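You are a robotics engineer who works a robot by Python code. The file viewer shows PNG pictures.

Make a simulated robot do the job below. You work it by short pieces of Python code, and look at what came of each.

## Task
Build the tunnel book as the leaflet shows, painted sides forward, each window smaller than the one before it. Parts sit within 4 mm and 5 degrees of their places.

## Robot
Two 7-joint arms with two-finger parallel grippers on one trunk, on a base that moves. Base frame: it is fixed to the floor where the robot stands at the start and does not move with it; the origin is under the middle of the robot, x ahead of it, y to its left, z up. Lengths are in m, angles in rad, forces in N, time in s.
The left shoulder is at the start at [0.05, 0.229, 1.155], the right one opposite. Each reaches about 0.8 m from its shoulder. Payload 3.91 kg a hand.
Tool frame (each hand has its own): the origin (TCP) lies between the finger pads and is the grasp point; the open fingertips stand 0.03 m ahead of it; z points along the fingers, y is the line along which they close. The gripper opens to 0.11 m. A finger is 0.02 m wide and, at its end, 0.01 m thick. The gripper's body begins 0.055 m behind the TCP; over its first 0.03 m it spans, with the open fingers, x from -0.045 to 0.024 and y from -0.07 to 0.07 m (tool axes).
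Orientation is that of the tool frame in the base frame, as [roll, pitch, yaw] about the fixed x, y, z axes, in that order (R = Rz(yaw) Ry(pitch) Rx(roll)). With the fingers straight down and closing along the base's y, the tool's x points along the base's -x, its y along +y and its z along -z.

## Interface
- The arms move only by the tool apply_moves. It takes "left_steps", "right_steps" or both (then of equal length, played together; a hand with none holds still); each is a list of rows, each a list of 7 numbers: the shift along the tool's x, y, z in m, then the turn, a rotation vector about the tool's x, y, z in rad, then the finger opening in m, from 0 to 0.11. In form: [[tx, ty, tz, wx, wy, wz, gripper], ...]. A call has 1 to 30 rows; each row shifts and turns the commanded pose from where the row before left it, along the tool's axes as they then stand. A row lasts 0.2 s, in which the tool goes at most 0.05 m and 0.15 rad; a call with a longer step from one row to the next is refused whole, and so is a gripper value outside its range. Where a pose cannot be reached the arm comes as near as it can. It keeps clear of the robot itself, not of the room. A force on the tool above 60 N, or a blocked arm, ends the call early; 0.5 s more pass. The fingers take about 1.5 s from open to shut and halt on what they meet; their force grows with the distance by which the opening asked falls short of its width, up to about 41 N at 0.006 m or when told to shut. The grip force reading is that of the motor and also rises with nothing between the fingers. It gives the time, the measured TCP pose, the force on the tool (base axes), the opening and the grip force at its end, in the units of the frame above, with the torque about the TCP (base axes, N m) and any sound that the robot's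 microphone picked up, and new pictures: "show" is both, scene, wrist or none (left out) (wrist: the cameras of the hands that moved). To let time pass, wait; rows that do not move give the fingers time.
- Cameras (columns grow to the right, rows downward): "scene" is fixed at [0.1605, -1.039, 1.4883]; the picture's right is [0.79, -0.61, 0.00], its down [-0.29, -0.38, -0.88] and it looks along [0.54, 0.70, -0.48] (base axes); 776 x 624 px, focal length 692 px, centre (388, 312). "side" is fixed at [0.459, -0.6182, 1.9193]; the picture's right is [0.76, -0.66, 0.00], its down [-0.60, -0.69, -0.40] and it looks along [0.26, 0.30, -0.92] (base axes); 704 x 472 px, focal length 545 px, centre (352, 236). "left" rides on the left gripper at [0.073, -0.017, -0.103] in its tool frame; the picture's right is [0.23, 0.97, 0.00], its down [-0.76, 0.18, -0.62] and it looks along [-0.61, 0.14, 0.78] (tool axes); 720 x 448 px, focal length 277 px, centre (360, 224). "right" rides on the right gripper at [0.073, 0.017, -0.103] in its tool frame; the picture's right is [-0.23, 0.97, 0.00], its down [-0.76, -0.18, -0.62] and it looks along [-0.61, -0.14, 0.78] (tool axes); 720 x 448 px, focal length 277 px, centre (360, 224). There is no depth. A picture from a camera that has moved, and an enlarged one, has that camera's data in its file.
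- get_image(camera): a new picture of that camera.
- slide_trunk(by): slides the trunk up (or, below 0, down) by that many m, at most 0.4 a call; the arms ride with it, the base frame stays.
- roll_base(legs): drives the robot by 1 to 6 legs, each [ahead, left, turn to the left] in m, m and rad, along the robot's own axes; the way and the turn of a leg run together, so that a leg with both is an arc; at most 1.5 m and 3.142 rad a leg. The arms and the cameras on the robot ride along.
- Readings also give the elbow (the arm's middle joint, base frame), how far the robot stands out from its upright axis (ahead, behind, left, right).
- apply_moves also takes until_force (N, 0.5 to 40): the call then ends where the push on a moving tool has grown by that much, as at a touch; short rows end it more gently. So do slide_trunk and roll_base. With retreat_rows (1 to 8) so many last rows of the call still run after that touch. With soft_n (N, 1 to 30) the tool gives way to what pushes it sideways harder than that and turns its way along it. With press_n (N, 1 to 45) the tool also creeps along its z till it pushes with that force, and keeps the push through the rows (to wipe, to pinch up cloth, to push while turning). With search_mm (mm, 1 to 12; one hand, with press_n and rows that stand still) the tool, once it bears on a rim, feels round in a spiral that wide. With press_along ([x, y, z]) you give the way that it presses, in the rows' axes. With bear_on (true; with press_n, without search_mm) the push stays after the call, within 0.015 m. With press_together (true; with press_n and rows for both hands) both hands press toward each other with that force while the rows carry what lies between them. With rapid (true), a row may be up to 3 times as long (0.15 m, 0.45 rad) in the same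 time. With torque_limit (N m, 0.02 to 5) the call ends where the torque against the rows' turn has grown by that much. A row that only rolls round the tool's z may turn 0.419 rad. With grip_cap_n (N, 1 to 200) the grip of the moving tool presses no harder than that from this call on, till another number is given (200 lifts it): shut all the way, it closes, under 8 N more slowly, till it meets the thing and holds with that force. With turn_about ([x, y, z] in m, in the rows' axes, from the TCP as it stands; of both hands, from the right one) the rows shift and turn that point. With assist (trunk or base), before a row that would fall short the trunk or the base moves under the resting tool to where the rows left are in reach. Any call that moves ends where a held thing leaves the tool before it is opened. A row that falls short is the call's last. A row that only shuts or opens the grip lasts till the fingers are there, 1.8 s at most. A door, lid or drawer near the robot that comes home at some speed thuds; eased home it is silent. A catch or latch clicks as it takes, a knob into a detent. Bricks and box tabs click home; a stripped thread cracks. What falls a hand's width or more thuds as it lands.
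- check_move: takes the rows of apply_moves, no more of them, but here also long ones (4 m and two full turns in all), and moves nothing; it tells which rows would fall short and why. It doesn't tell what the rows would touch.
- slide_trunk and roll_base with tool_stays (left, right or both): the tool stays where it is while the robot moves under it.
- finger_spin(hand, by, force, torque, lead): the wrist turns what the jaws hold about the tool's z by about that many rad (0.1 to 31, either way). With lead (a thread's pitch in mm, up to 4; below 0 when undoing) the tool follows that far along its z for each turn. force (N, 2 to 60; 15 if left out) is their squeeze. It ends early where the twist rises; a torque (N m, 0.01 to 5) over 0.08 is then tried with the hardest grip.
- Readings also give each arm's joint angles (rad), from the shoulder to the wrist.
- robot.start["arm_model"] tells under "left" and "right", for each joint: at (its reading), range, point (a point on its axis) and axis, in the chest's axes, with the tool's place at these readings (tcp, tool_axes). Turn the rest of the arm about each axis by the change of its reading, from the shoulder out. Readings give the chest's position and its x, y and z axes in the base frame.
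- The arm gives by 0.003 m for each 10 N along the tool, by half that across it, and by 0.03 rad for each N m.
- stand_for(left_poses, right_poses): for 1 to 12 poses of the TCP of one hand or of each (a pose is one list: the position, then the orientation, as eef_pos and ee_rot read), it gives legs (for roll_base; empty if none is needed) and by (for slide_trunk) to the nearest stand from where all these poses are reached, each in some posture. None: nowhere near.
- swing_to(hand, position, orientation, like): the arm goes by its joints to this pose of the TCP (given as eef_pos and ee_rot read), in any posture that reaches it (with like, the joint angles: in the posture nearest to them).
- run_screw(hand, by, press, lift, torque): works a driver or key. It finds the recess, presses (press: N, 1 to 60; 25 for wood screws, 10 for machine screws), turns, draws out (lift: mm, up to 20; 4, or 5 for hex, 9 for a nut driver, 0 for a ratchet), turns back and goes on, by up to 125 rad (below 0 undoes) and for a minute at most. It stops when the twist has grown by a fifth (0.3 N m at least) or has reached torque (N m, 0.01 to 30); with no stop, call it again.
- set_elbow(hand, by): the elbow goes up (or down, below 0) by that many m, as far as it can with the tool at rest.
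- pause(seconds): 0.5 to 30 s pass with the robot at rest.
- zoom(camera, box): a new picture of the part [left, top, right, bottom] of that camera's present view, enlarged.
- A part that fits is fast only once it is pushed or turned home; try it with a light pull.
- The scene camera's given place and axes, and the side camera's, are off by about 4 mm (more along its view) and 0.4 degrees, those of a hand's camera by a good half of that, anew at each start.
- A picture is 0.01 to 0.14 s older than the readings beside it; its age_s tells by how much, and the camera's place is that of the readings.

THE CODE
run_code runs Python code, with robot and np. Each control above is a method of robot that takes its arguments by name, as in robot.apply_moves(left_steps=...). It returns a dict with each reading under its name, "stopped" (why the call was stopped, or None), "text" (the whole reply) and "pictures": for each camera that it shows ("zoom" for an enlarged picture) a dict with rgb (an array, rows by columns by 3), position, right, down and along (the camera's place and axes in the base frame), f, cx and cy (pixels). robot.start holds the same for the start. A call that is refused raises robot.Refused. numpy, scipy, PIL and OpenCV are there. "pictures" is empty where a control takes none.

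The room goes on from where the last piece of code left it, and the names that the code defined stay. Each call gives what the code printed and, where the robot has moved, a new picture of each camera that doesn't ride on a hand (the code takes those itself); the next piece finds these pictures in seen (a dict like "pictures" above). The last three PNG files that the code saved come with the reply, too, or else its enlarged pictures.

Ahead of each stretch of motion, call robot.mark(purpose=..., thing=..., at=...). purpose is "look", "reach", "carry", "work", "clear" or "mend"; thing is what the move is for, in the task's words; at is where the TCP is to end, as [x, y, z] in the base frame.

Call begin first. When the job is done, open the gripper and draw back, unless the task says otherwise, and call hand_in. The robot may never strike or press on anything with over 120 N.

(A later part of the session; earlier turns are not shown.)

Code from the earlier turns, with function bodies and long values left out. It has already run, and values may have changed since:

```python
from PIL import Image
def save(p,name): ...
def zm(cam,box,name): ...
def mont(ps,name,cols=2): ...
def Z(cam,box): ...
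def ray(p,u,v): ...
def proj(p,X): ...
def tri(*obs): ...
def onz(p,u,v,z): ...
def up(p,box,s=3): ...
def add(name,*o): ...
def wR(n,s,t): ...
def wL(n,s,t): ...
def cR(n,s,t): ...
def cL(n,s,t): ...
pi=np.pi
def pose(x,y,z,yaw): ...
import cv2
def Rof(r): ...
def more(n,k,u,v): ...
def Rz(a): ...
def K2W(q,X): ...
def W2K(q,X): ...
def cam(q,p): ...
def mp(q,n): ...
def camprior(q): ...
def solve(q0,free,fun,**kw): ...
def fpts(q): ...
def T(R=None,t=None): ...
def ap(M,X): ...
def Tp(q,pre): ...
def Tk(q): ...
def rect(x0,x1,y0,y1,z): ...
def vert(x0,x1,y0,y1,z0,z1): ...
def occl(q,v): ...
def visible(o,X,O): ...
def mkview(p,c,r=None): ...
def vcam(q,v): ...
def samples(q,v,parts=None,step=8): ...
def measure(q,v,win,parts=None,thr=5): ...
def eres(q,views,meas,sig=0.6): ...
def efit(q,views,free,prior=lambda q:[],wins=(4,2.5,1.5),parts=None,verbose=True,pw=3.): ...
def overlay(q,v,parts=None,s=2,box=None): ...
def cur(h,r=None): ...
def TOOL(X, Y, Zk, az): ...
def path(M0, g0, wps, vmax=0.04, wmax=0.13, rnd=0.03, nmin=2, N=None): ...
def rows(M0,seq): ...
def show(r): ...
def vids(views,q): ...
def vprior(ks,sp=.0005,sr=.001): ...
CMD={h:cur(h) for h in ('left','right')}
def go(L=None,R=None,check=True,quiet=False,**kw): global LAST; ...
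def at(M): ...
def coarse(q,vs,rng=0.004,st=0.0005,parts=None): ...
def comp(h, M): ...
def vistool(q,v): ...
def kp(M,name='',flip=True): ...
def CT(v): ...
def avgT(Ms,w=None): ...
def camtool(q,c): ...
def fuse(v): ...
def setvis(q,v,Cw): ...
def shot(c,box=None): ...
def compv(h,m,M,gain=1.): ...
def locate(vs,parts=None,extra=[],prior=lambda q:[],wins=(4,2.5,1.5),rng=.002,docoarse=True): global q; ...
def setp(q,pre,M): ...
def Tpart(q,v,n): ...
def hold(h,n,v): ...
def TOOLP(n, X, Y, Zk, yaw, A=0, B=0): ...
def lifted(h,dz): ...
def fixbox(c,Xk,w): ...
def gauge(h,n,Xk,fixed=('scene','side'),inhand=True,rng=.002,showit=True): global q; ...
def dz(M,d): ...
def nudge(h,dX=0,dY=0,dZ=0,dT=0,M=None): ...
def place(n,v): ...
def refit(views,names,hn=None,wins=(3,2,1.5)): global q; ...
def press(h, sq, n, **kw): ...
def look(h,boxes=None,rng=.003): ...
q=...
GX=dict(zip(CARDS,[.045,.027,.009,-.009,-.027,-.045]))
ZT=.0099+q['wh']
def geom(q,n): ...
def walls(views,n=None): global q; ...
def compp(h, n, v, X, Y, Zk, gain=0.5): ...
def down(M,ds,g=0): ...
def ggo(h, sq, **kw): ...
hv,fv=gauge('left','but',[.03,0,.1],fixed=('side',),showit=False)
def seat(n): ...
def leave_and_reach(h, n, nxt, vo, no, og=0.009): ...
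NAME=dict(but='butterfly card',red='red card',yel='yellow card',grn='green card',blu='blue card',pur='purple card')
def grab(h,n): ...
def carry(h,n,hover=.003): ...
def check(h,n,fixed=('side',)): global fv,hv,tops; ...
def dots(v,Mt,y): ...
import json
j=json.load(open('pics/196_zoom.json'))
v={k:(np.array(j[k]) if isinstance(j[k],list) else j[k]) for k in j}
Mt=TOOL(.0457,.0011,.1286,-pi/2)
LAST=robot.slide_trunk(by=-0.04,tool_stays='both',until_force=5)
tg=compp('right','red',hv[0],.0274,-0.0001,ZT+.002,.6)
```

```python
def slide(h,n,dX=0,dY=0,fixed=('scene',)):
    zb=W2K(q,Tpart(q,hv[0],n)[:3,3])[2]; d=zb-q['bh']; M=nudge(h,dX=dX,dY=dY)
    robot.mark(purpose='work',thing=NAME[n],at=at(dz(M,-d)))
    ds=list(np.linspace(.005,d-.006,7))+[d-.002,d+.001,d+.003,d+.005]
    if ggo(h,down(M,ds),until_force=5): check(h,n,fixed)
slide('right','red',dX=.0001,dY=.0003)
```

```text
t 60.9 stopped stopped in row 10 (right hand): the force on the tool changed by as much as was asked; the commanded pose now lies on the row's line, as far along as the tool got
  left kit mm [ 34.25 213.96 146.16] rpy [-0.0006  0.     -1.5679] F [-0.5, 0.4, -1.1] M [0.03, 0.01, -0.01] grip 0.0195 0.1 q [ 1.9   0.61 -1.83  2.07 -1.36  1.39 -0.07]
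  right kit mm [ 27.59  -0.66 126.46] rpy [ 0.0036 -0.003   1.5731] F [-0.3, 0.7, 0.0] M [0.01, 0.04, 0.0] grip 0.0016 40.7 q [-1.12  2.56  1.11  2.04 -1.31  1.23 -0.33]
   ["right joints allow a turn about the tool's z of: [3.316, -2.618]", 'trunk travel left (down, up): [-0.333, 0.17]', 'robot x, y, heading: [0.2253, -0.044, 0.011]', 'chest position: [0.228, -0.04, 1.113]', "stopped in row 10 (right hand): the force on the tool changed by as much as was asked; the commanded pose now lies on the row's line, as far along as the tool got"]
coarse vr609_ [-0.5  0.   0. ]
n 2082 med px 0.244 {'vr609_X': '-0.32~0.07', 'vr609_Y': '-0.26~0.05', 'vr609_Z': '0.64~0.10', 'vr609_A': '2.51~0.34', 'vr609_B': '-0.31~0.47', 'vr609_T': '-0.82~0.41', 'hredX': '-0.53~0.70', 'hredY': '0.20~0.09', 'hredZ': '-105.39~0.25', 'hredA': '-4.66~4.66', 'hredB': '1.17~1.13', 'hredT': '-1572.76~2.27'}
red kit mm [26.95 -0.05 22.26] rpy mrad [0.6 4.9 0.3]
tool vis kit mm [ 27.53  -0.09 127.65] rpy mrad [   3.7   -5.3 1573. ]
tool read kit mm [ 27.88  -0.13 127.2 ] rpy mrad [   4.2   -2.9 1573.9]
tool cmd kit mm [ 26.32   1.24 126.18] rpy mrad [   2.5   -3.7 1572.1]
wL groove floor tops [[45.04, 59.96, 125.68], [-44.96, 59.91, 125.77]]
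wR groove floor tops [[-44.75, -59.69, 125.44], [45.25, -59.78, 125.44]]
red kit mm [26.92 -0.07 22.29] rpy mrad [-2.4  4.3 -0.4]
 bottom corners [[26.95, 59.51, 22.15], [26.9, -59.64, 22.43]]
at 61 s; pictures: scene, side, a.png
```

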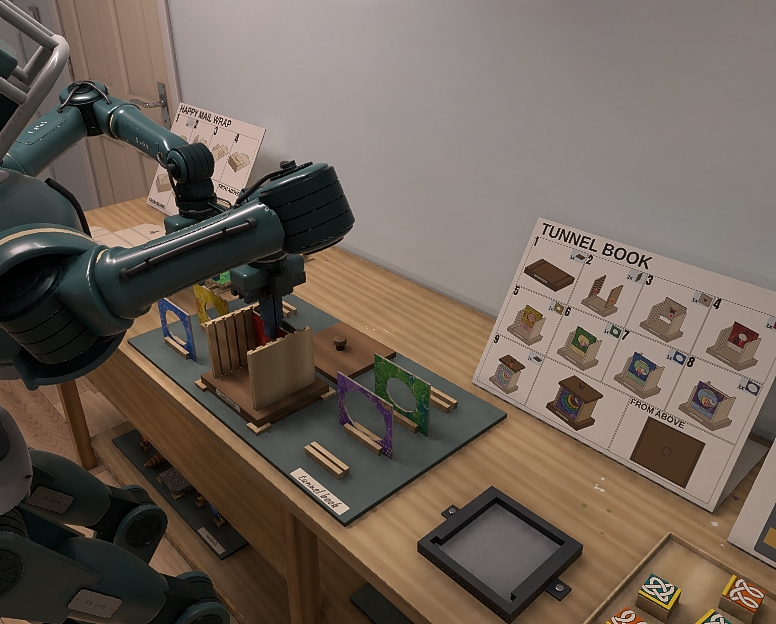

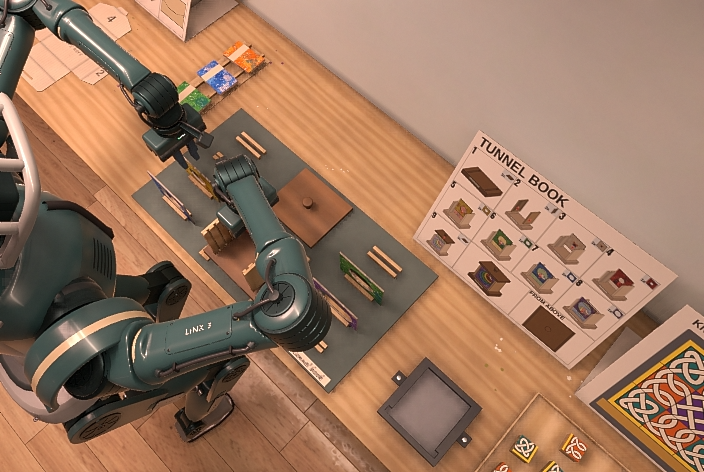

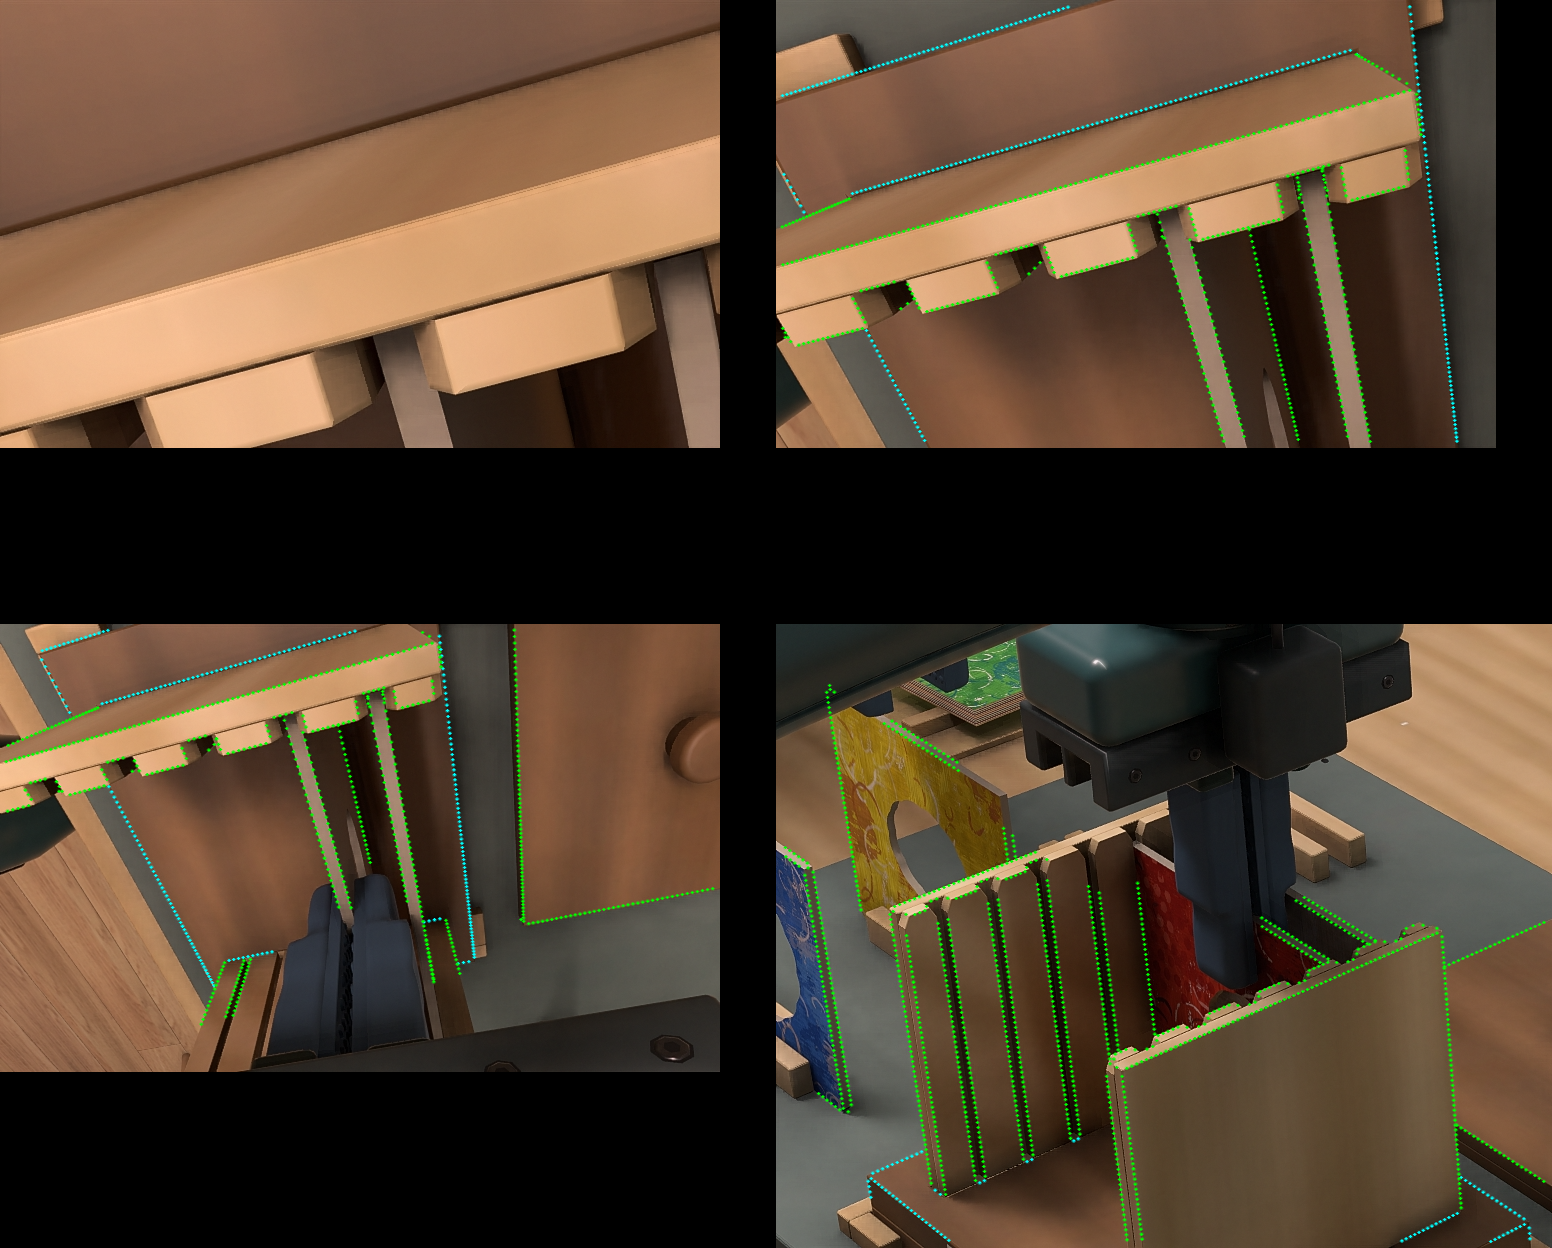

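```python
vl=look('left')
if leave_and_reach('right','red','grn',vl[0],'yel'):
    vl=look('left'); sv=shot('side',fixbox('side',[0,0,.07],150)); mont([overlay(q,vl[0],s=1),sv],'a.png')
```

```text
coarse vl609_ [-0.5  0.   0. ]
n 366 med px 0.068 {'vl609_X': '-0.24~0.26', 'vl609_Y': '-0.04~0.31', 'vl609_Z': '0.07~0.25', 'vl609_A': '-0.52~1.44', 'vl609_B': '0.28~1.48', 'vl609_T': '0.31~1.06'}
tool vis kit mm [ 34.45 213.69 145.96] rpy mrad [   -0.7     0.3 -1568. ]
tool read kit mm [ 34.76 213.76 145.92] rpy mrad [   -0.4     0.8 -1568.3]
tool cmd kit mm [ 35.   215.   146.32] rpy mrad [    0.      0.  -1570.8]
t 64.1 stopped None
  left kit mm [ 35.09 214.38 107.36] rpy [-0.0006  0.     -1.5669] F [0.1, -0.5, 0.1] M [0.02, -0.02, -0.02] grip 0.0148 0.0 q [ 1.83  0.61 -1.88  2.08 -1.46  1.33 -0.05]
  right kit mm [ 112.43 -216.47  148.06] rpy [-0.0026  0.      1.5621] F [0.3, 0.2, -0.3] M [0.01, 0.01, -0.04] grip 0.0225 0.0 q [-0.95  2.26  0.79  1.65 -1.2   1.28 -1.09]
   ["left joints allow a turn about the tool's z of: [2.967, -3.316]", "right joints allow a turn about the tool's z of: [4.189, -1.92]", 'trunk travel left (down, up): [-0.333, 0.17]', 'robot x, y, heading: [0.2253, -0.044, 0.011]', 'chest position: [0.2276, -0.0401, 1.1125]']
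coarse vl641_ [1. 0. 0.]
n 337 med px 0.104 {'vl641_X': '0.64~0.17', 'vl641_Y': '-0.13~0.24', 'vl641_Z': '-0.25~0.20', 'vl641_A': '-0.32~1.34', 'vl641_B': '-0.30~1.38', 'vl641_T': '0.25~1.07'}
tool vis kit mm [ 35.3  214.94 106.41] rpy mrad [   -1.6     0.3 -1566.5]
tool read kit mm [ 34.67 215.17 106.68] rpy mrad [   -1.8     0.6 -1566.8]
tool cmd kit mm [ 35.55 216.31 106.67] rpy mrad [    0.4    -0.2 -1572.5]
at 64 s; pictures: scene, side, a.png
```

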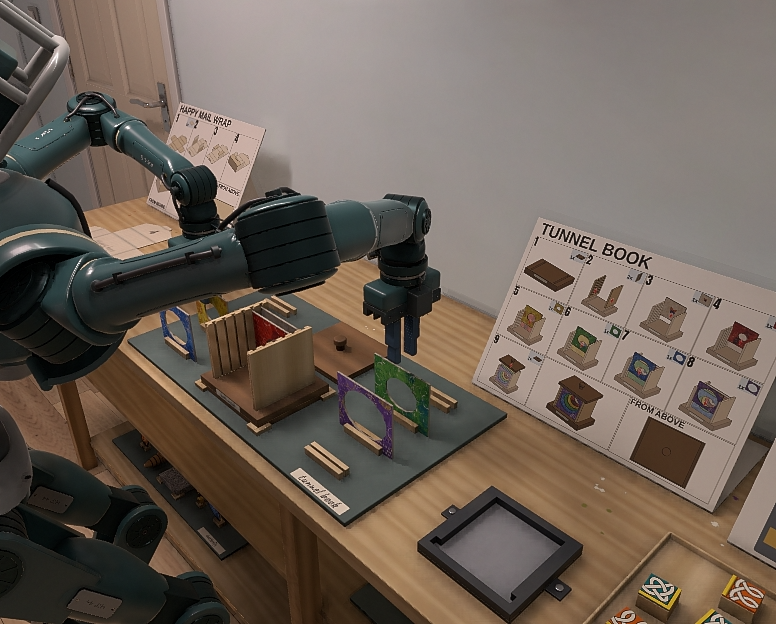

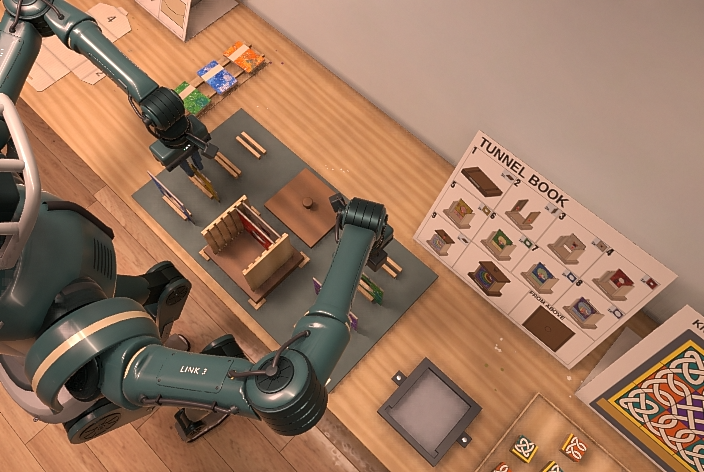

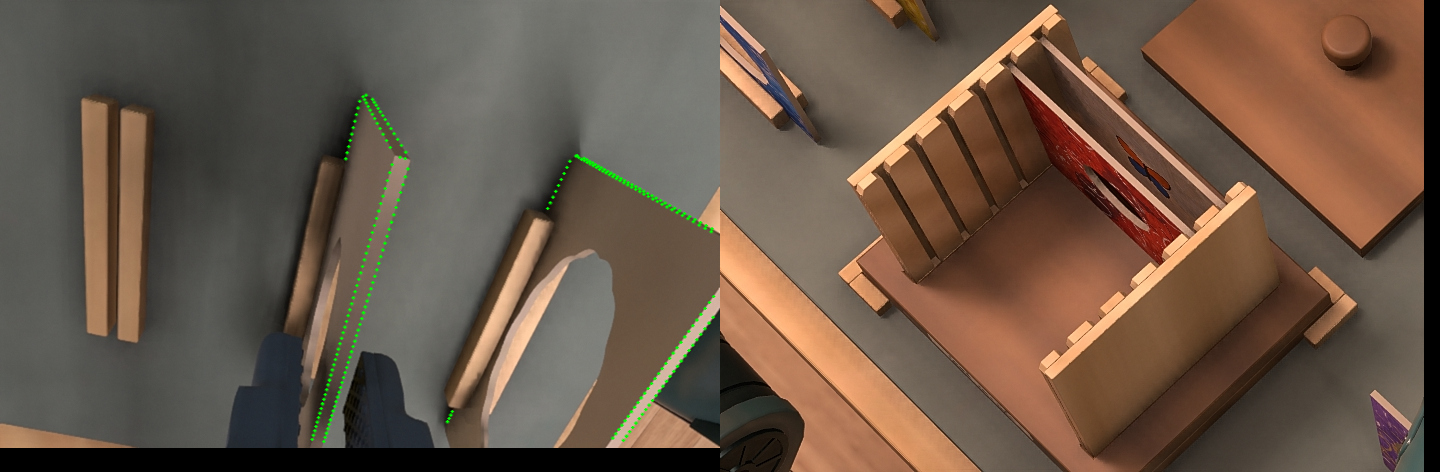

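```python
vs=grab('left','yel')
if LAST['left_grip_width']>.001 and carry('left','yel'): check('left','yel',fixed=('side','scene'))
```

```text
grip 0.0017 41.0 [-1.3, 0.0, -0.1]
coarse vl648_ [ 0.  0. -1.]
n 303 med px 0.105 {'vl648_X': '0.43~0.18', 'vl648_Y': '-0.14~0.23', 'vl648_Z': '-0.32~0.19', 'vl648_A': '-0.32~1.33', 'vl648_B': '-0.86~1.34', 'vl648_T': '-0.06~1.10'}
yel kit mm [ 34.94 215.06  -0.05] rpy mrad [1.2 0.8 1.1]
in hand yel {'X': -0.09, 'Y': -0.19, 'Z': -106.43, 'A': 0.78, 'B': -0.45, 'T': 1567.87}
[[35, 216, 10], [35, 216, 32], [35, 214, 60], [32, 203, 84], [29, 189, 109], [26, 175, 133], [23, 152, 143], [21, 125, 145], [18, 97, 146], [15, 69, 148], [13, 41, 150], [10, 13, 151], [9, 2, 142], [9, 0, 135], [9, 0, 132], [9, 0, 130], [9, 0, 129]]
t 68.3 stopped None
  left kit mm [  8.08   0.07 236.16] rpy [-0.0046  0.     -1.5669] F [0.2, -0.2, -0.1] M [-0.04, -0.01, 0.0] grip 0.0017 41.1 q [ 2.01 -0.08 -1.65  1.47 -1.12  1.51  0.04]
  right kit mm [ 112.44 -216.37  147.96] rpy [-0.0026  0.      1.5641] F [0.3, 1.0, 0.3] M [-0.03, 0.02, 0.0] grip 0.0203 0.1 q [-0.95  2.26  0.79  1.65 -1.2   1.28 -1.09]
   ["left joints allow a turn about the tool's z of: [3.142, -3.491]", 'trunk travel left (down, up): [-0.333, 0.17]', 'robot x, y, heading: [0.2253, -0.044, 0.011]', 'chest position: [0.2277, -0.04, 1.113]']
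coarse vl683_ [ 1.  0. -1.]
n 2981 med px 0.291 {'vl683_X': '0.39~0.14', 'vl683_Y': '0.65~0.15', 'vl683_Z': '-0.70~0.20', 'vl683_A': '-3.57~0.59', 'vl683_B': '-1.96~0.56', 'vl683_T': '-0.84~0.57', 'hyelX': '0.08~0.14', 'hyelY': '-0.16~0.06', 'hyelZ': '-105.92~0.23', 'hyelA': '-0.21~1.77', 'hyelB': '0.49~0.85', 'hyelT': '1569.23~1.33'}
yel kit mm [  8.64  -0.99 128.73] rpy mrad [-4.2  2.4  2.6]
tool vis kit mm [  9.    -0.48 234.65] rpy mrad [   -2.     -4.  -1566.7]
tool read kit mm [  8.32  -0.72 235.67] rpy mrad [   -3.6    -0.2 -1565.8]
tool cmd kit mm [  9.24  -0.01 234.96] rpy mrad [   -0.5    -0.8 -1567.9]
wL groove floor tops [[45.24, 60.14, 125.65], [-44.76, 60.21, 125.79]]
wR groove floor tops [[-44.68, -60.09, 125.48], [45.32, -60.02, 125.41]]
yel kit mm [  8.63  -1.06 128.77] rpy mrad [-0.   2.5  2.1]
 bottom corners [[8.5, 58.51, 128.77], [8.75, -60.64, 128.77]]
at 68 s; pictures: scene, side, a.png
```

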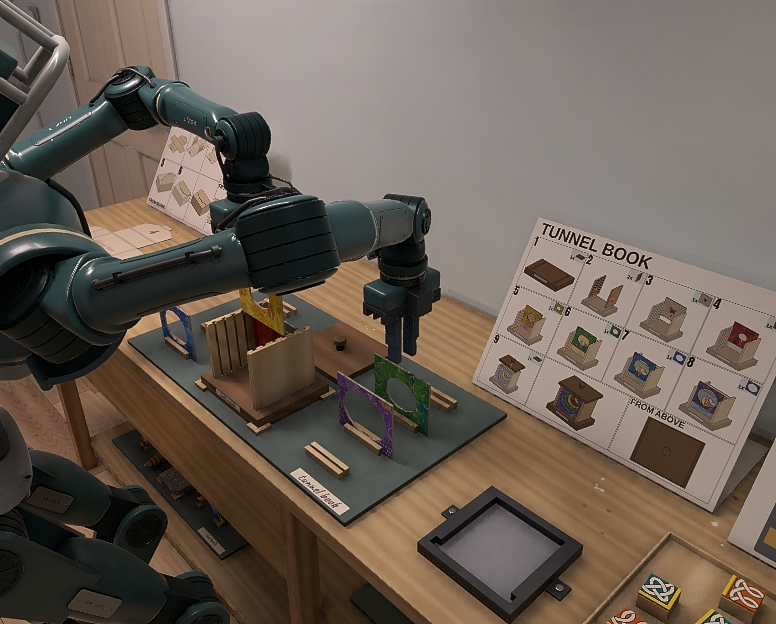

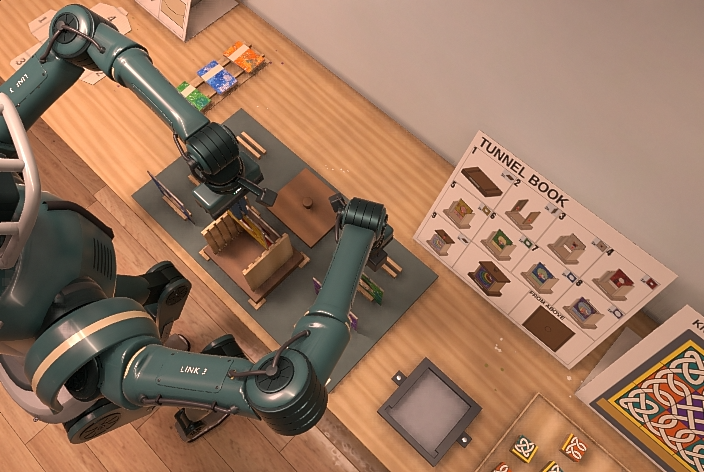

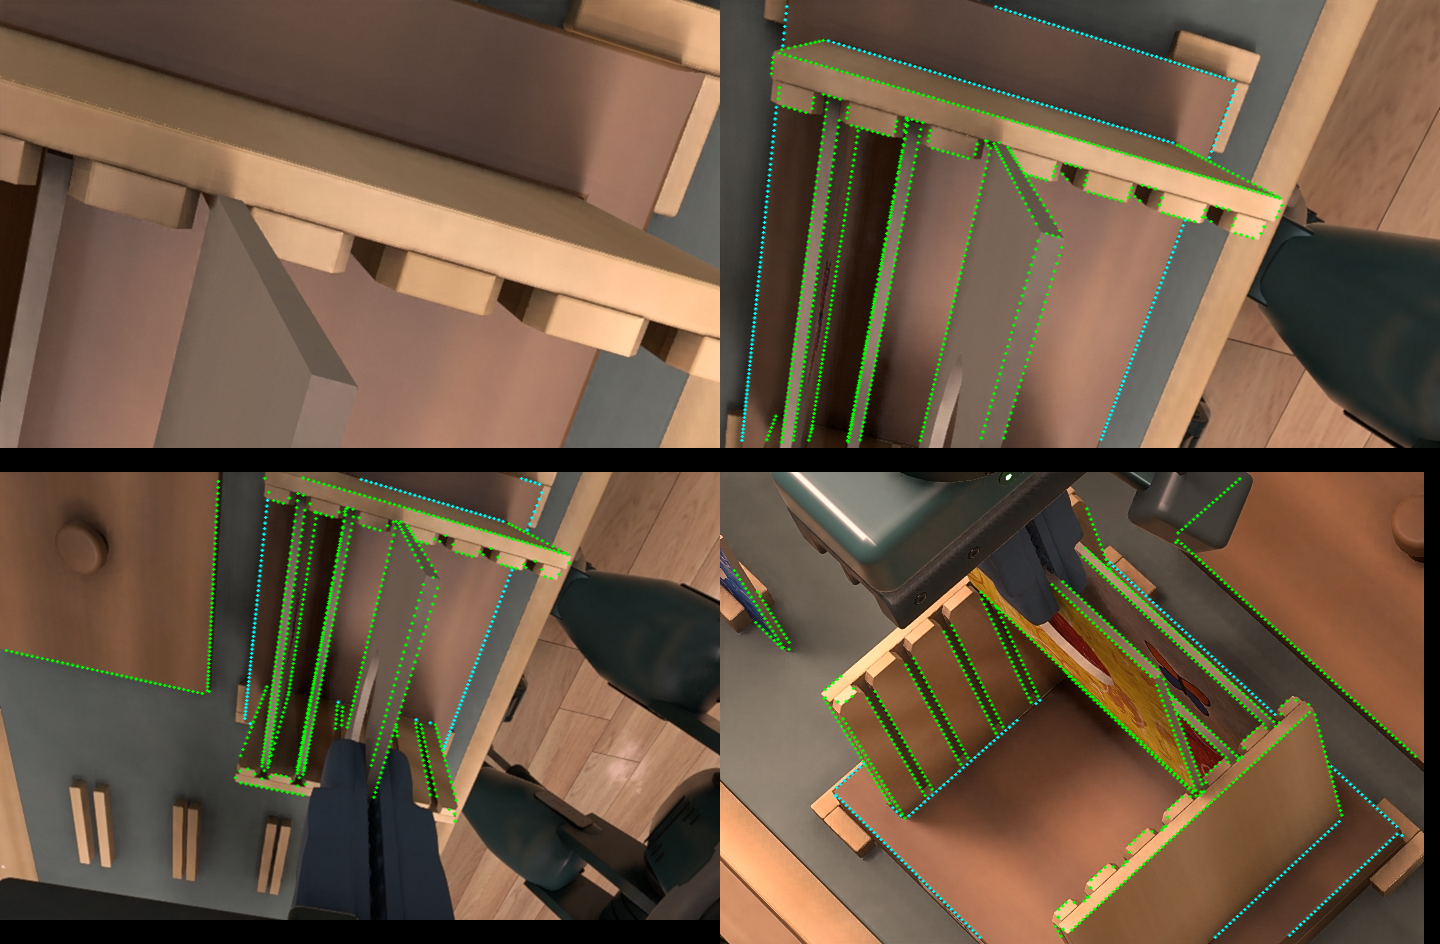

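```python
def enter(h,n,dX=.0002,dY=0.,fixed=('scene',),gain=.3):
    tg=compp(h,n,hv[0],GX[n]+dX,dY,ZT+.002,gain)
    ggo(h,down(tg,[0,.002,.004,.007,.010,.014]),until_force=3)
    check(h,n,fixed=fixed)
enter('left','yel',dX=.0001,dY=-.0001,fixed=('side','scene'),gain=0.)
```

```text
t 69.9 stopped None
  left kit mm [ 10.51  -0.76 219.26] rpy [-0.0046  0.     -1.5669] F [-0.2, -0.4, -0.2] M [0.01, -0.04, 0.01] grip 0.0017 41.0 q [ 1.99 -0.08 -1.67  1.49 -1.14  1.48  0.04]
  right kit mm [ 112.44 -216.37  148.06] rpy [-0.0026  0.      1.5641] F [-0.6, -0.2, 0.0] M [-0.03, -0.02, 0.0] grip 0.0203 0.1 q [-0.95  2.26  0.79  1.65 -1.2   1.28 -1.09]
   ["left joints allow a turn about the tool's z of: [3.142, -3.491]", 'trunk travel left (down, up): [-0.333, 0.17]', 'robot x, y, heading: [0.2253, -0.044, 0.011]', 'chest position: [0.2276, -0.04, 1.113]']
coarse vl699_ [-0.5  0.  -1. ]
n 2940 med px 0.232 {'vl699_X': '-1.04~0.13', 'vl699_Y': '0.61~0.12', 'vl699_Z': '-0.84~0.18', 'vl699_A': '-2.43~0.52', 'vl699_B': '-2.20~0.60', 'vl699_T': '-0.00~0.51', 'hyelX': '0.04~0.15', 'hyelY': '-0.20~0.07', 'hyelZ': '-105.94~0.22', 'hyelA': '0.06~1.89', 'hyelB': '0.95~0.87', 'hyelT': '1568.87~1.35'}
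yel kit mm [  9.27  -0.6  112.46] rpy mrad [-2.7  2.9  2.4]
tool vis kit mm [  9.67  -0.26 218.4 ] rpy mrad [   -1.9    -2.8 -1566.5]
tool read kit mm [ 10.45  -0.7  219.47] rpy mrad [   -3.9    -0.1 -1566.5]
tool cmd kit mm [  9.71   0.95 219.71] rpy mrad [   -0.5    -0.8 -1567.9]
wL groove floor tops [[45.25, 60.11, 125.67], [-44.75, 60.24, 125.77]]
wR groove floor tops [[-44.67, -60.26, 125.49], [45.33, -60.17, 125.4]]
yel kit mm [  9.28  -0.58 112.41] rpy mrad [-0.2  2.8  2. ]
 bottom corners [[9.16, 59.0, 112.4], [9.4, -60.16, 112.43]]
at 70 s; pictures: scene, side, a.png
```

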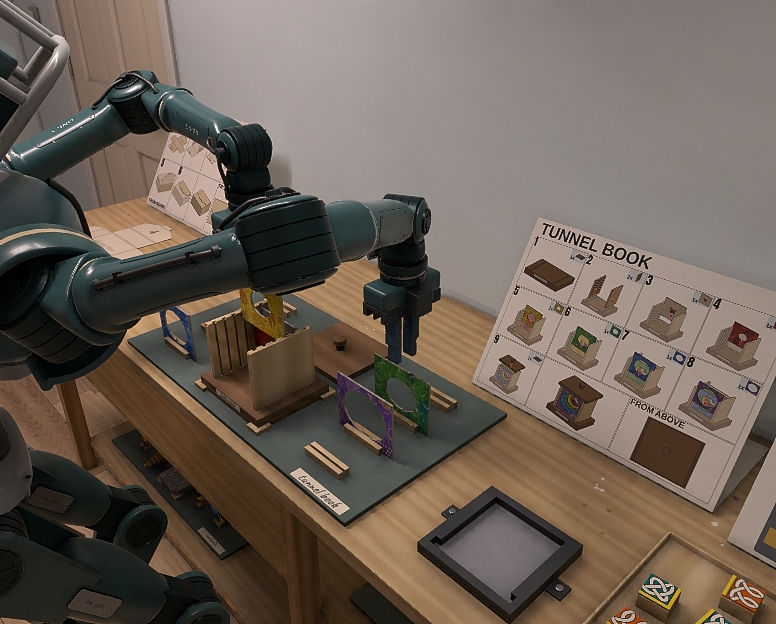

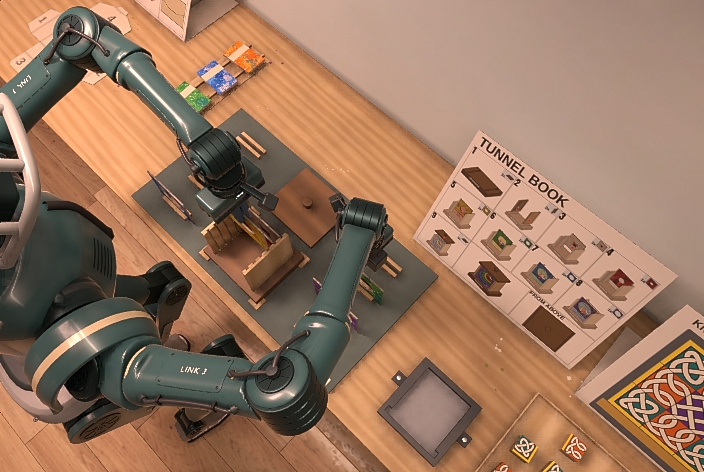

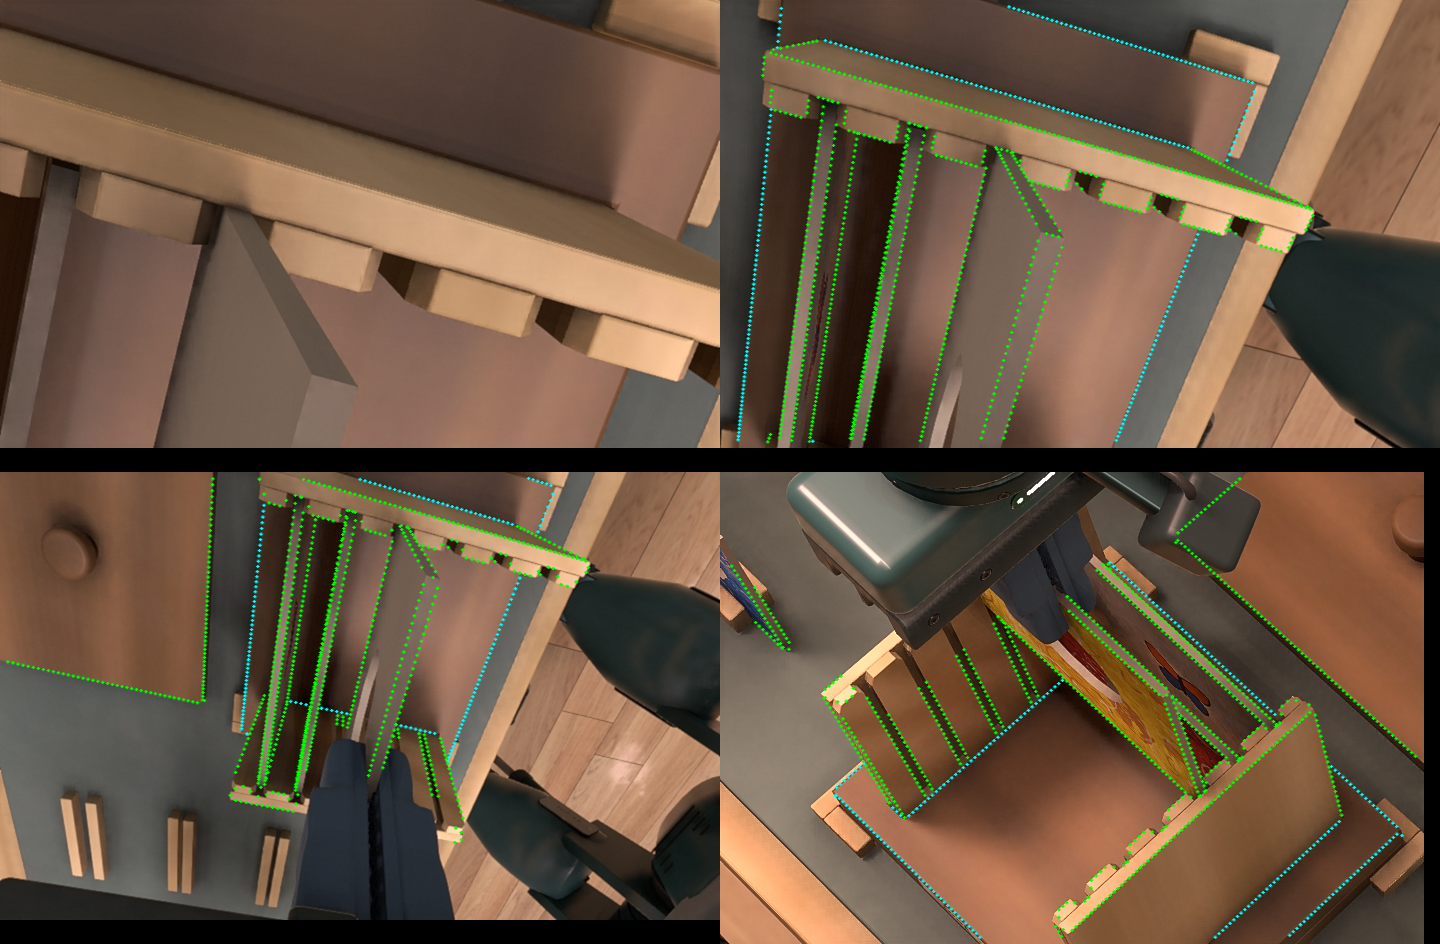

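```python
slide('left','yel',dX=-.0002,dY=.0003,fixed=('side',))
```

```text
t 74.7 stopped stopped in row 11 (left hand): the force on the tool changed by as much as was asked; the commanded pose now lies on the row's line, as far along as the tool got
  left kit mm [  8.92   0.49 129.16] rpy [-0.0026  0.     -1.5669] F [0.2, -0.6, 0.1] M [0.02, -0.01, 0.0] grip 0.0017 40.8 q [ 1.87 -0.1  -1.82  1.55 -1.26  1.31  0.09]
  right kit mm [ 112.34 -216.36  147.96] rpy [-0.0026  0.      1.5641] F [0.5, -0.1, 0.1] M [-0.04, -0.02, 0.03] grip 0.0203 0.0 q [-0.95  2.26  0.79  1.65 -1.2   1.28 -1.09]
   ["left joints allow a turn about the tool's z of: [3.142, -3.142]", 'trunk travel left (down, up): [-0.333, 0.17]', 'robot x, y, heading: [0.2253, -0.044, 0.011]', 'chest position: [0.2276, -0.04, 1.1128]', "stopped in row 11 (left hand): the force on the tool changed by as much as was asked; the commanded pose now lies on the row's line, as far along as the tool got"]
coarse vl747_ [ 0.5 -0.5 -1. ]
n 1767 med px 0.251 {'vl747_X': '0.54~0.07', 'vl747_Y': '-0.51~0.05', 'vl747_Z': '-0.64~0.10', 'vl747_A': '-0.45~0.33', 'vl747_B': '0.74~0.54', 'vl747_T': '-0.53~0.38', 'hyelX': '-0.11~0.70', 'hyelY': '-0.30~0.41', 'hyelZ': '-106.58~0.36', 'hyelA': '1.72~4.79', 'hyelB': '0.40~4.13', 'hyelT': '1568.79~2.69'}
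yel kit mm [ 8.7  -0.56 21.33] rpy mrad [1.2 3.4 1. ]
tool vis kit mm [  9.32  -0.61 127.91] rpy mrad [   -3.     -0.5 -1567.8]
tool read kit mm [  8.88  -0.03 128.57] rpy mrad [   -2.2    -0.1 -1567.3]
tool cmd kit mm [  9.51   1.25 129.61] rpy mrad [   -0.5    -0.8 -1567.9]
wL groove floor tops [[45.01, 60.51, 125.7], [-44.99, 60.68, 125.74]]
wR groove floor tops [[-44.71, -60.24, 125.49], [45.29, -60.07, 125.4]]
yel kit mm [ 8.71 -0.57 21.34] rpy mrad [1.  3.  1.3]
 bottom corners [[8.63, 59.0, 21.41], [8.79, -60.15, 21.28]]
at 75 s; pictures: scene, side, a.png
```

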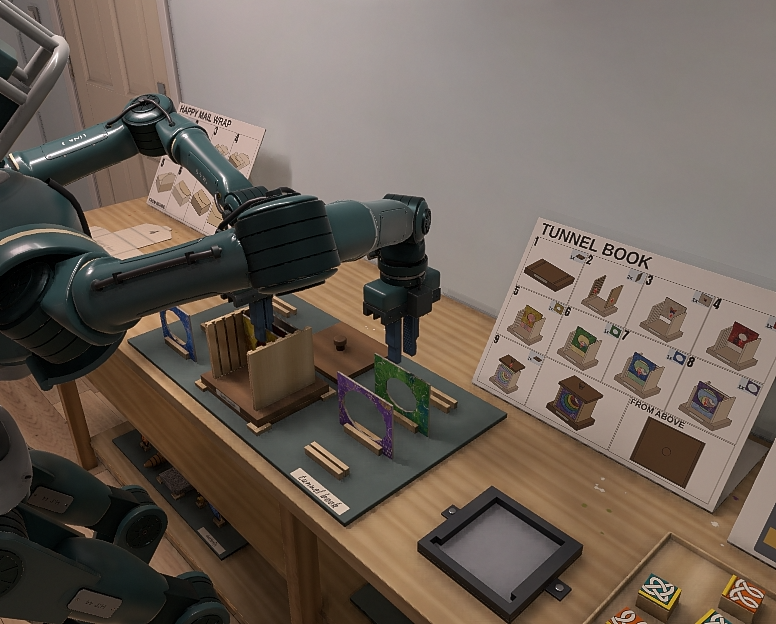

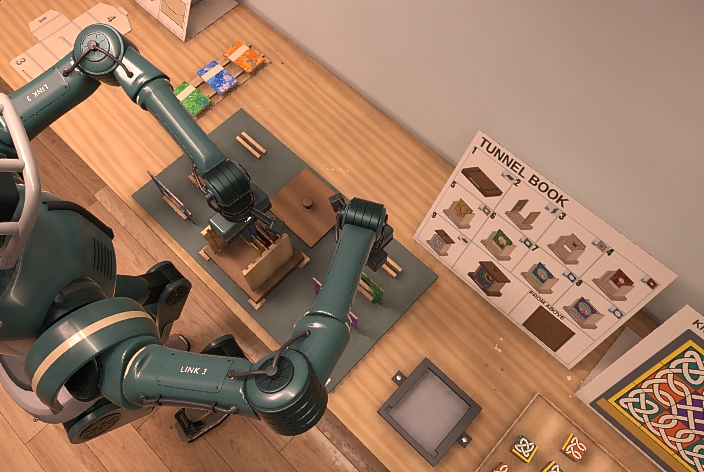

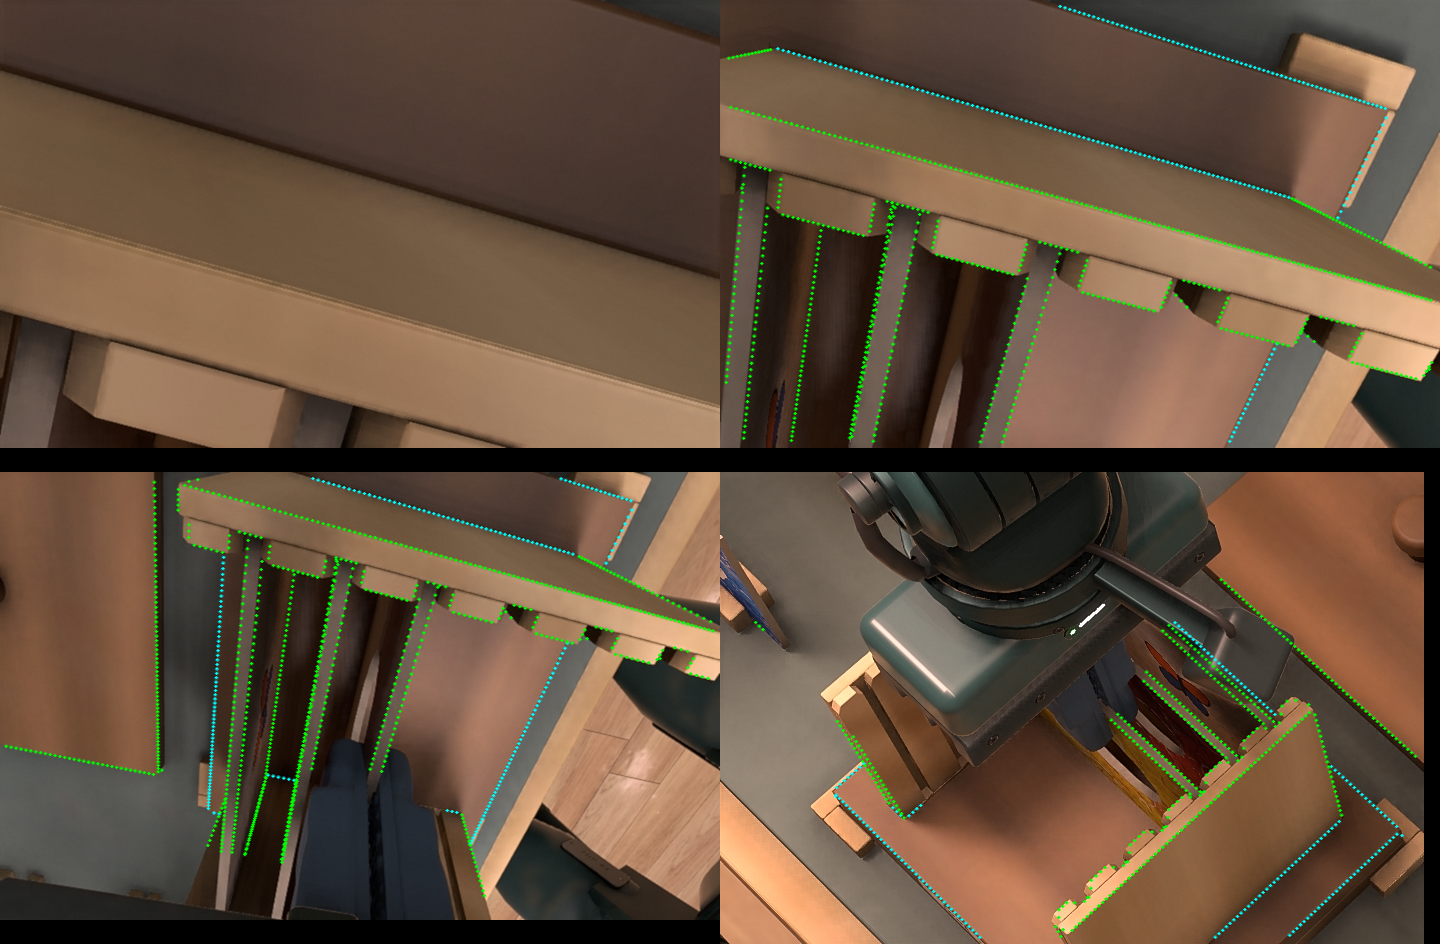

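```python
vr=look('right')
if leave_and_reach('left','yel','blu',vr[0],'grn'):
    vr=look('right'); sv=shot('side',fixbox('side',[0,0,.07],150)); mont([overlay(q,vr[0],s=1),sv],'a.png')
```

```text
coarse vr747_ [-0.5  1.   0. ]
n 443 med px 0.052 {'vr747_X': '-0.55~0.21', 'vr747_Y': '1.10~0.32', 'vr747_Z': '0.27~0.21', 'vr747_A': '0.69~1.50', 'vr747_B': '0.20~1.22', 'vr747_T': '0.44~0.98'}
tool vis kit mm [ 111.   -215.03  148.11] rpy mrad [  -1.7   -0.1 1565.9]
tool read kit mm [ 111.42 -216.24  147.89] rpy mrad [  -1.9    0.6 1565.4]
tool cmd kit mm [ 110.   -215.    146.32] rpy mrad [   0.     0.  1570.8]
t 78.0 stopped None
  left kit mm [-41.87 214.1  146.76] rpy [-0.0066  0.     -1.5669] F [0.1, -0.1, 0.5] M [0.02, 0.01, 0.02] grip 0.0195 0.1 q [ 1.98  0.6  -1.84  2.33 -1.34  1.32  0.17]
  right kit mm [ 109.12 -216.46  106.56] rpy [-0.0006 -0.002   1.5641] F [0.8, 0.1, 0.3] M [0.01, 0.01, 0.03] grip 0.0137 0.1 q [-1.02  2.27  0.76  1.66 -1.24  1.18 -1.08]
   ["left joints allow a turn about the tool's z of: [3.142, -3.491]", "right joints allow a turn about the tool's z of: [4.189, -1.92]", 'trunk travel left (down, up): [-0.333, 0.17]', 'robot x, y, heading: [0.2253, -0.044, 0.011]', 'chest position: [0.2279, -0.0401, 1.1139]']
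coarse vr780_ [0.5 0.  1. ]
n 357 med px 0.094 {'vr780_X': '0.35~0.16', 'vr780_Y': '0.15~0.23', 'vr780_Z': '0.66~0.18', 'vr780_A': '-0.09~1.37', 'vr780_B': '0.54~1.25', 'vr780_T': '0.90~1.03'}
tool vis kit mm [ 110.07 -215.68  106.56] rpy mrad [  -0.8   -1.8 1565.8]
tool read kit mm [ 109.7  -215.77  105.88] rpy mrad [  -1.3   -1.8 1564.9]
tool cmd kit mm [ 109.   -214.97  104.52] rpy mrad [   1.     0.1 1573.8]
at 78 s; pictures: scene, side, a.png
```

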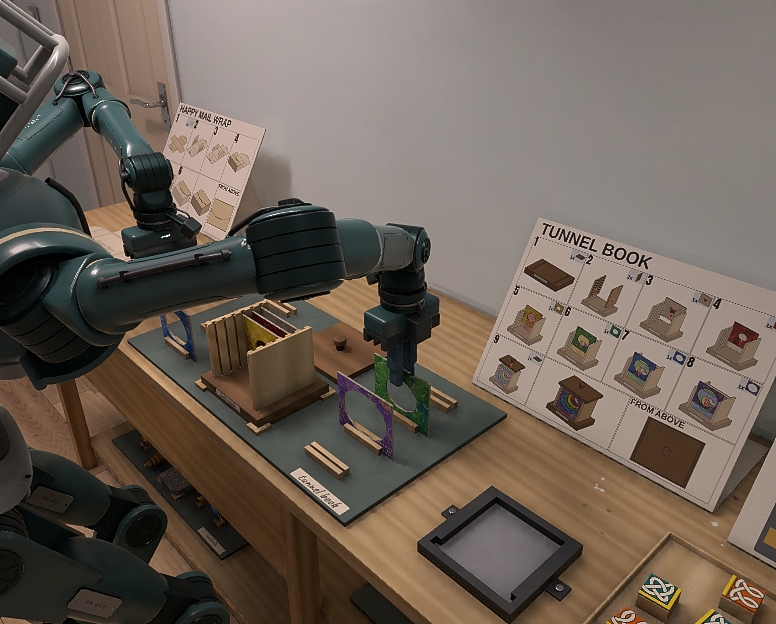

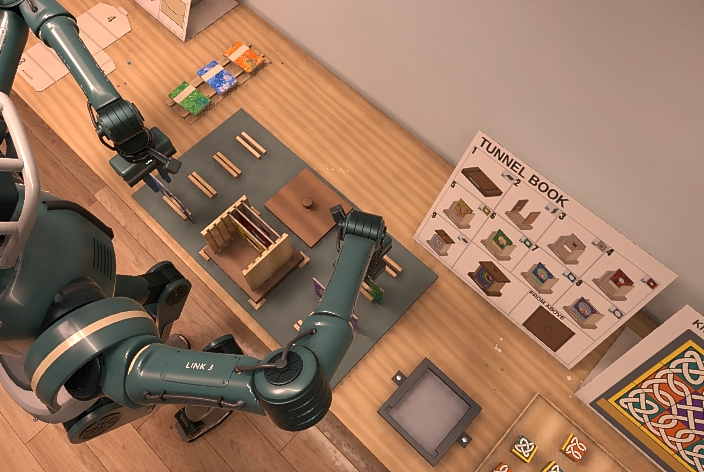

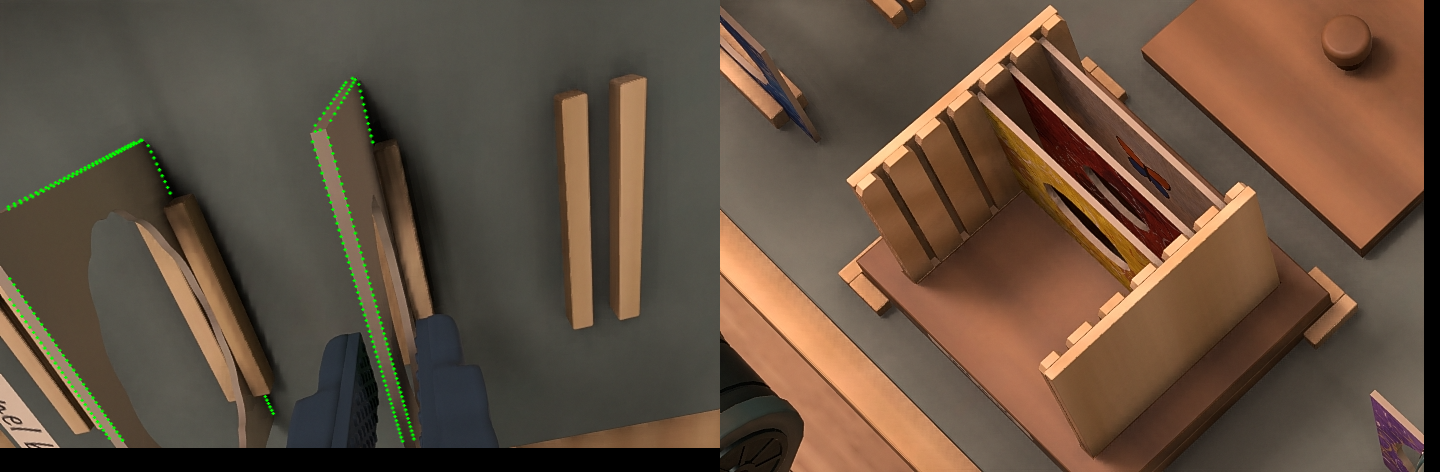

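```python
vs=grab('right','grn')
CMD['right'][:3,3]=vistool(q,vs[0])[:3,3]+Rz(q['kth'])@[0,.0006,-.0005]
if LAST['right_grip_width']>.001 and carry('right','grn'):
    check('right','grn',fixed=('scene',))
    print(robot.check_move(right_steps=rows(CMD['right'],down(CMD['right'],[0,.03,.06,.09,.112])))['text'])
```

```text
grip 0.0021 41.0 [-0.2, -0.1, 0.1]
coarse vr788_ [0. 0. 0.]
n 331 med px 0.137 {'vr788_X': '-0.25~0.17', 'vr788_Y': '0.12~0.23', 'vr788_Z': '0.22~0.18', 'vr788_A': '-0.06~1.35', 'vr788_B': '-0.21~1.21', 'vr788_T': '2.24~1.14'}
grn kit mm [ 110.   -215.08   -0.11] rpy mrad [ 0.2  0.6 -6.7]
in hand grn {'X': 0.44, 'Y': 0.43, 'Z': -106.67, 'A': -1.54, 'B': 3.41, 'T': -1572.78}
[[110, -215, 9], [110, -215, 31], [109, -213, 59], [107, -201, 85], [104, -188, 109], [101, -174, 134], [89, -154, 143], [74, -130, 144], [58, -106, 146], [43, -83, 147], [27, -59, 149], [12, -35, 150], [-4, -12, 151], [-9, -2, 142], [-9, 0, 135], [-9, 0, 132], [-9, 0, 130], [-9, 0, 129]]
t 82.8 stopped None
  left kit mm [-41.89 213.9  146.86] rpy [-0.0066  0.001  -1.5689] F [0.3, 0.2, -0.4] M [0.01, 0.01, 0.01] grip 0.0195 0.0 q [ 1.99  0.6  -1.86  2.32 -1.33  1.31  0.16]
  right kit mm [ -6.65  -0.55 233.76] rpy [-0.0006 -0.002   1.5641] F [0.5, 0.3, -0.3] M [0.0, 0.03, -0.01] grip 0.0021 41.1 q [-0.76  2.55  1.09  2.09 -0.97  1.3  -0.4 ]
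   ["right joints allow a turn about the tool's z of: [3.316, -2.618]", 'trunk travel left (down, up): [-0.333, 0.17]', 'robot x, y, heading: [0.2253, -0.044, 0.011]', 'chest position: [0.2288, -0.0399, 1.1113]']
coarse vr828_ [0.5 1.  2. ]
n 2579 med px 0.218 {'vr828_X': '0.66~0.14', 'vr828_Y': '1.49~0.13', 'vr828_Z': '0.77~0.23', 'vr828_A': '-3.03~0.55', 'vr828_B': '-0.23~0.56', 'vr828_T': '-0.04~0.55', 'hgrnX': '0.50~0.12', 'hgrnY': '0.68~0.08', 'hgrnZ': '-106.46~0.23', 'hgrnA': '-1.28~1.50', 'hgrnB': '6.56~0.82', 'hgrnT': '-1576.04~0.94'}
grn kit mm [ -7.42   1.34 127.75] rpy mrad [ -3.1   6.8 -10.7]
tool vis kit mm [ -6.71   1.03 234.21] rpy mrad [   0.2    1.9 1565.3]
tool read kit mm [ -7.5   -0.07 233.21] rpy mrad [   0.2   -1.2 1565.4]
tool cmd kit mm [ -8.93  -0.61 235.19] rpy mrad [  -3.4   -1.5 1572.8]
wL groove floor tops [[45.09, 60.43, 125.63], [-44.91, 60.49, 125.81]]
wR groove floor tops [[-44.94, -60.04, 125.45], [45.06, -59.98, 125.44]]
grn kit mm [ -7.52   1.18 127.88] rpy mrad [ -2.1   6.8 -10.9]
 bottom corners [[-6.88, 60.75, 127.76], [-8.17, -58.4, 128.01]]
every row is in reach
at 83 s; pictures: scene, side, a.png
```

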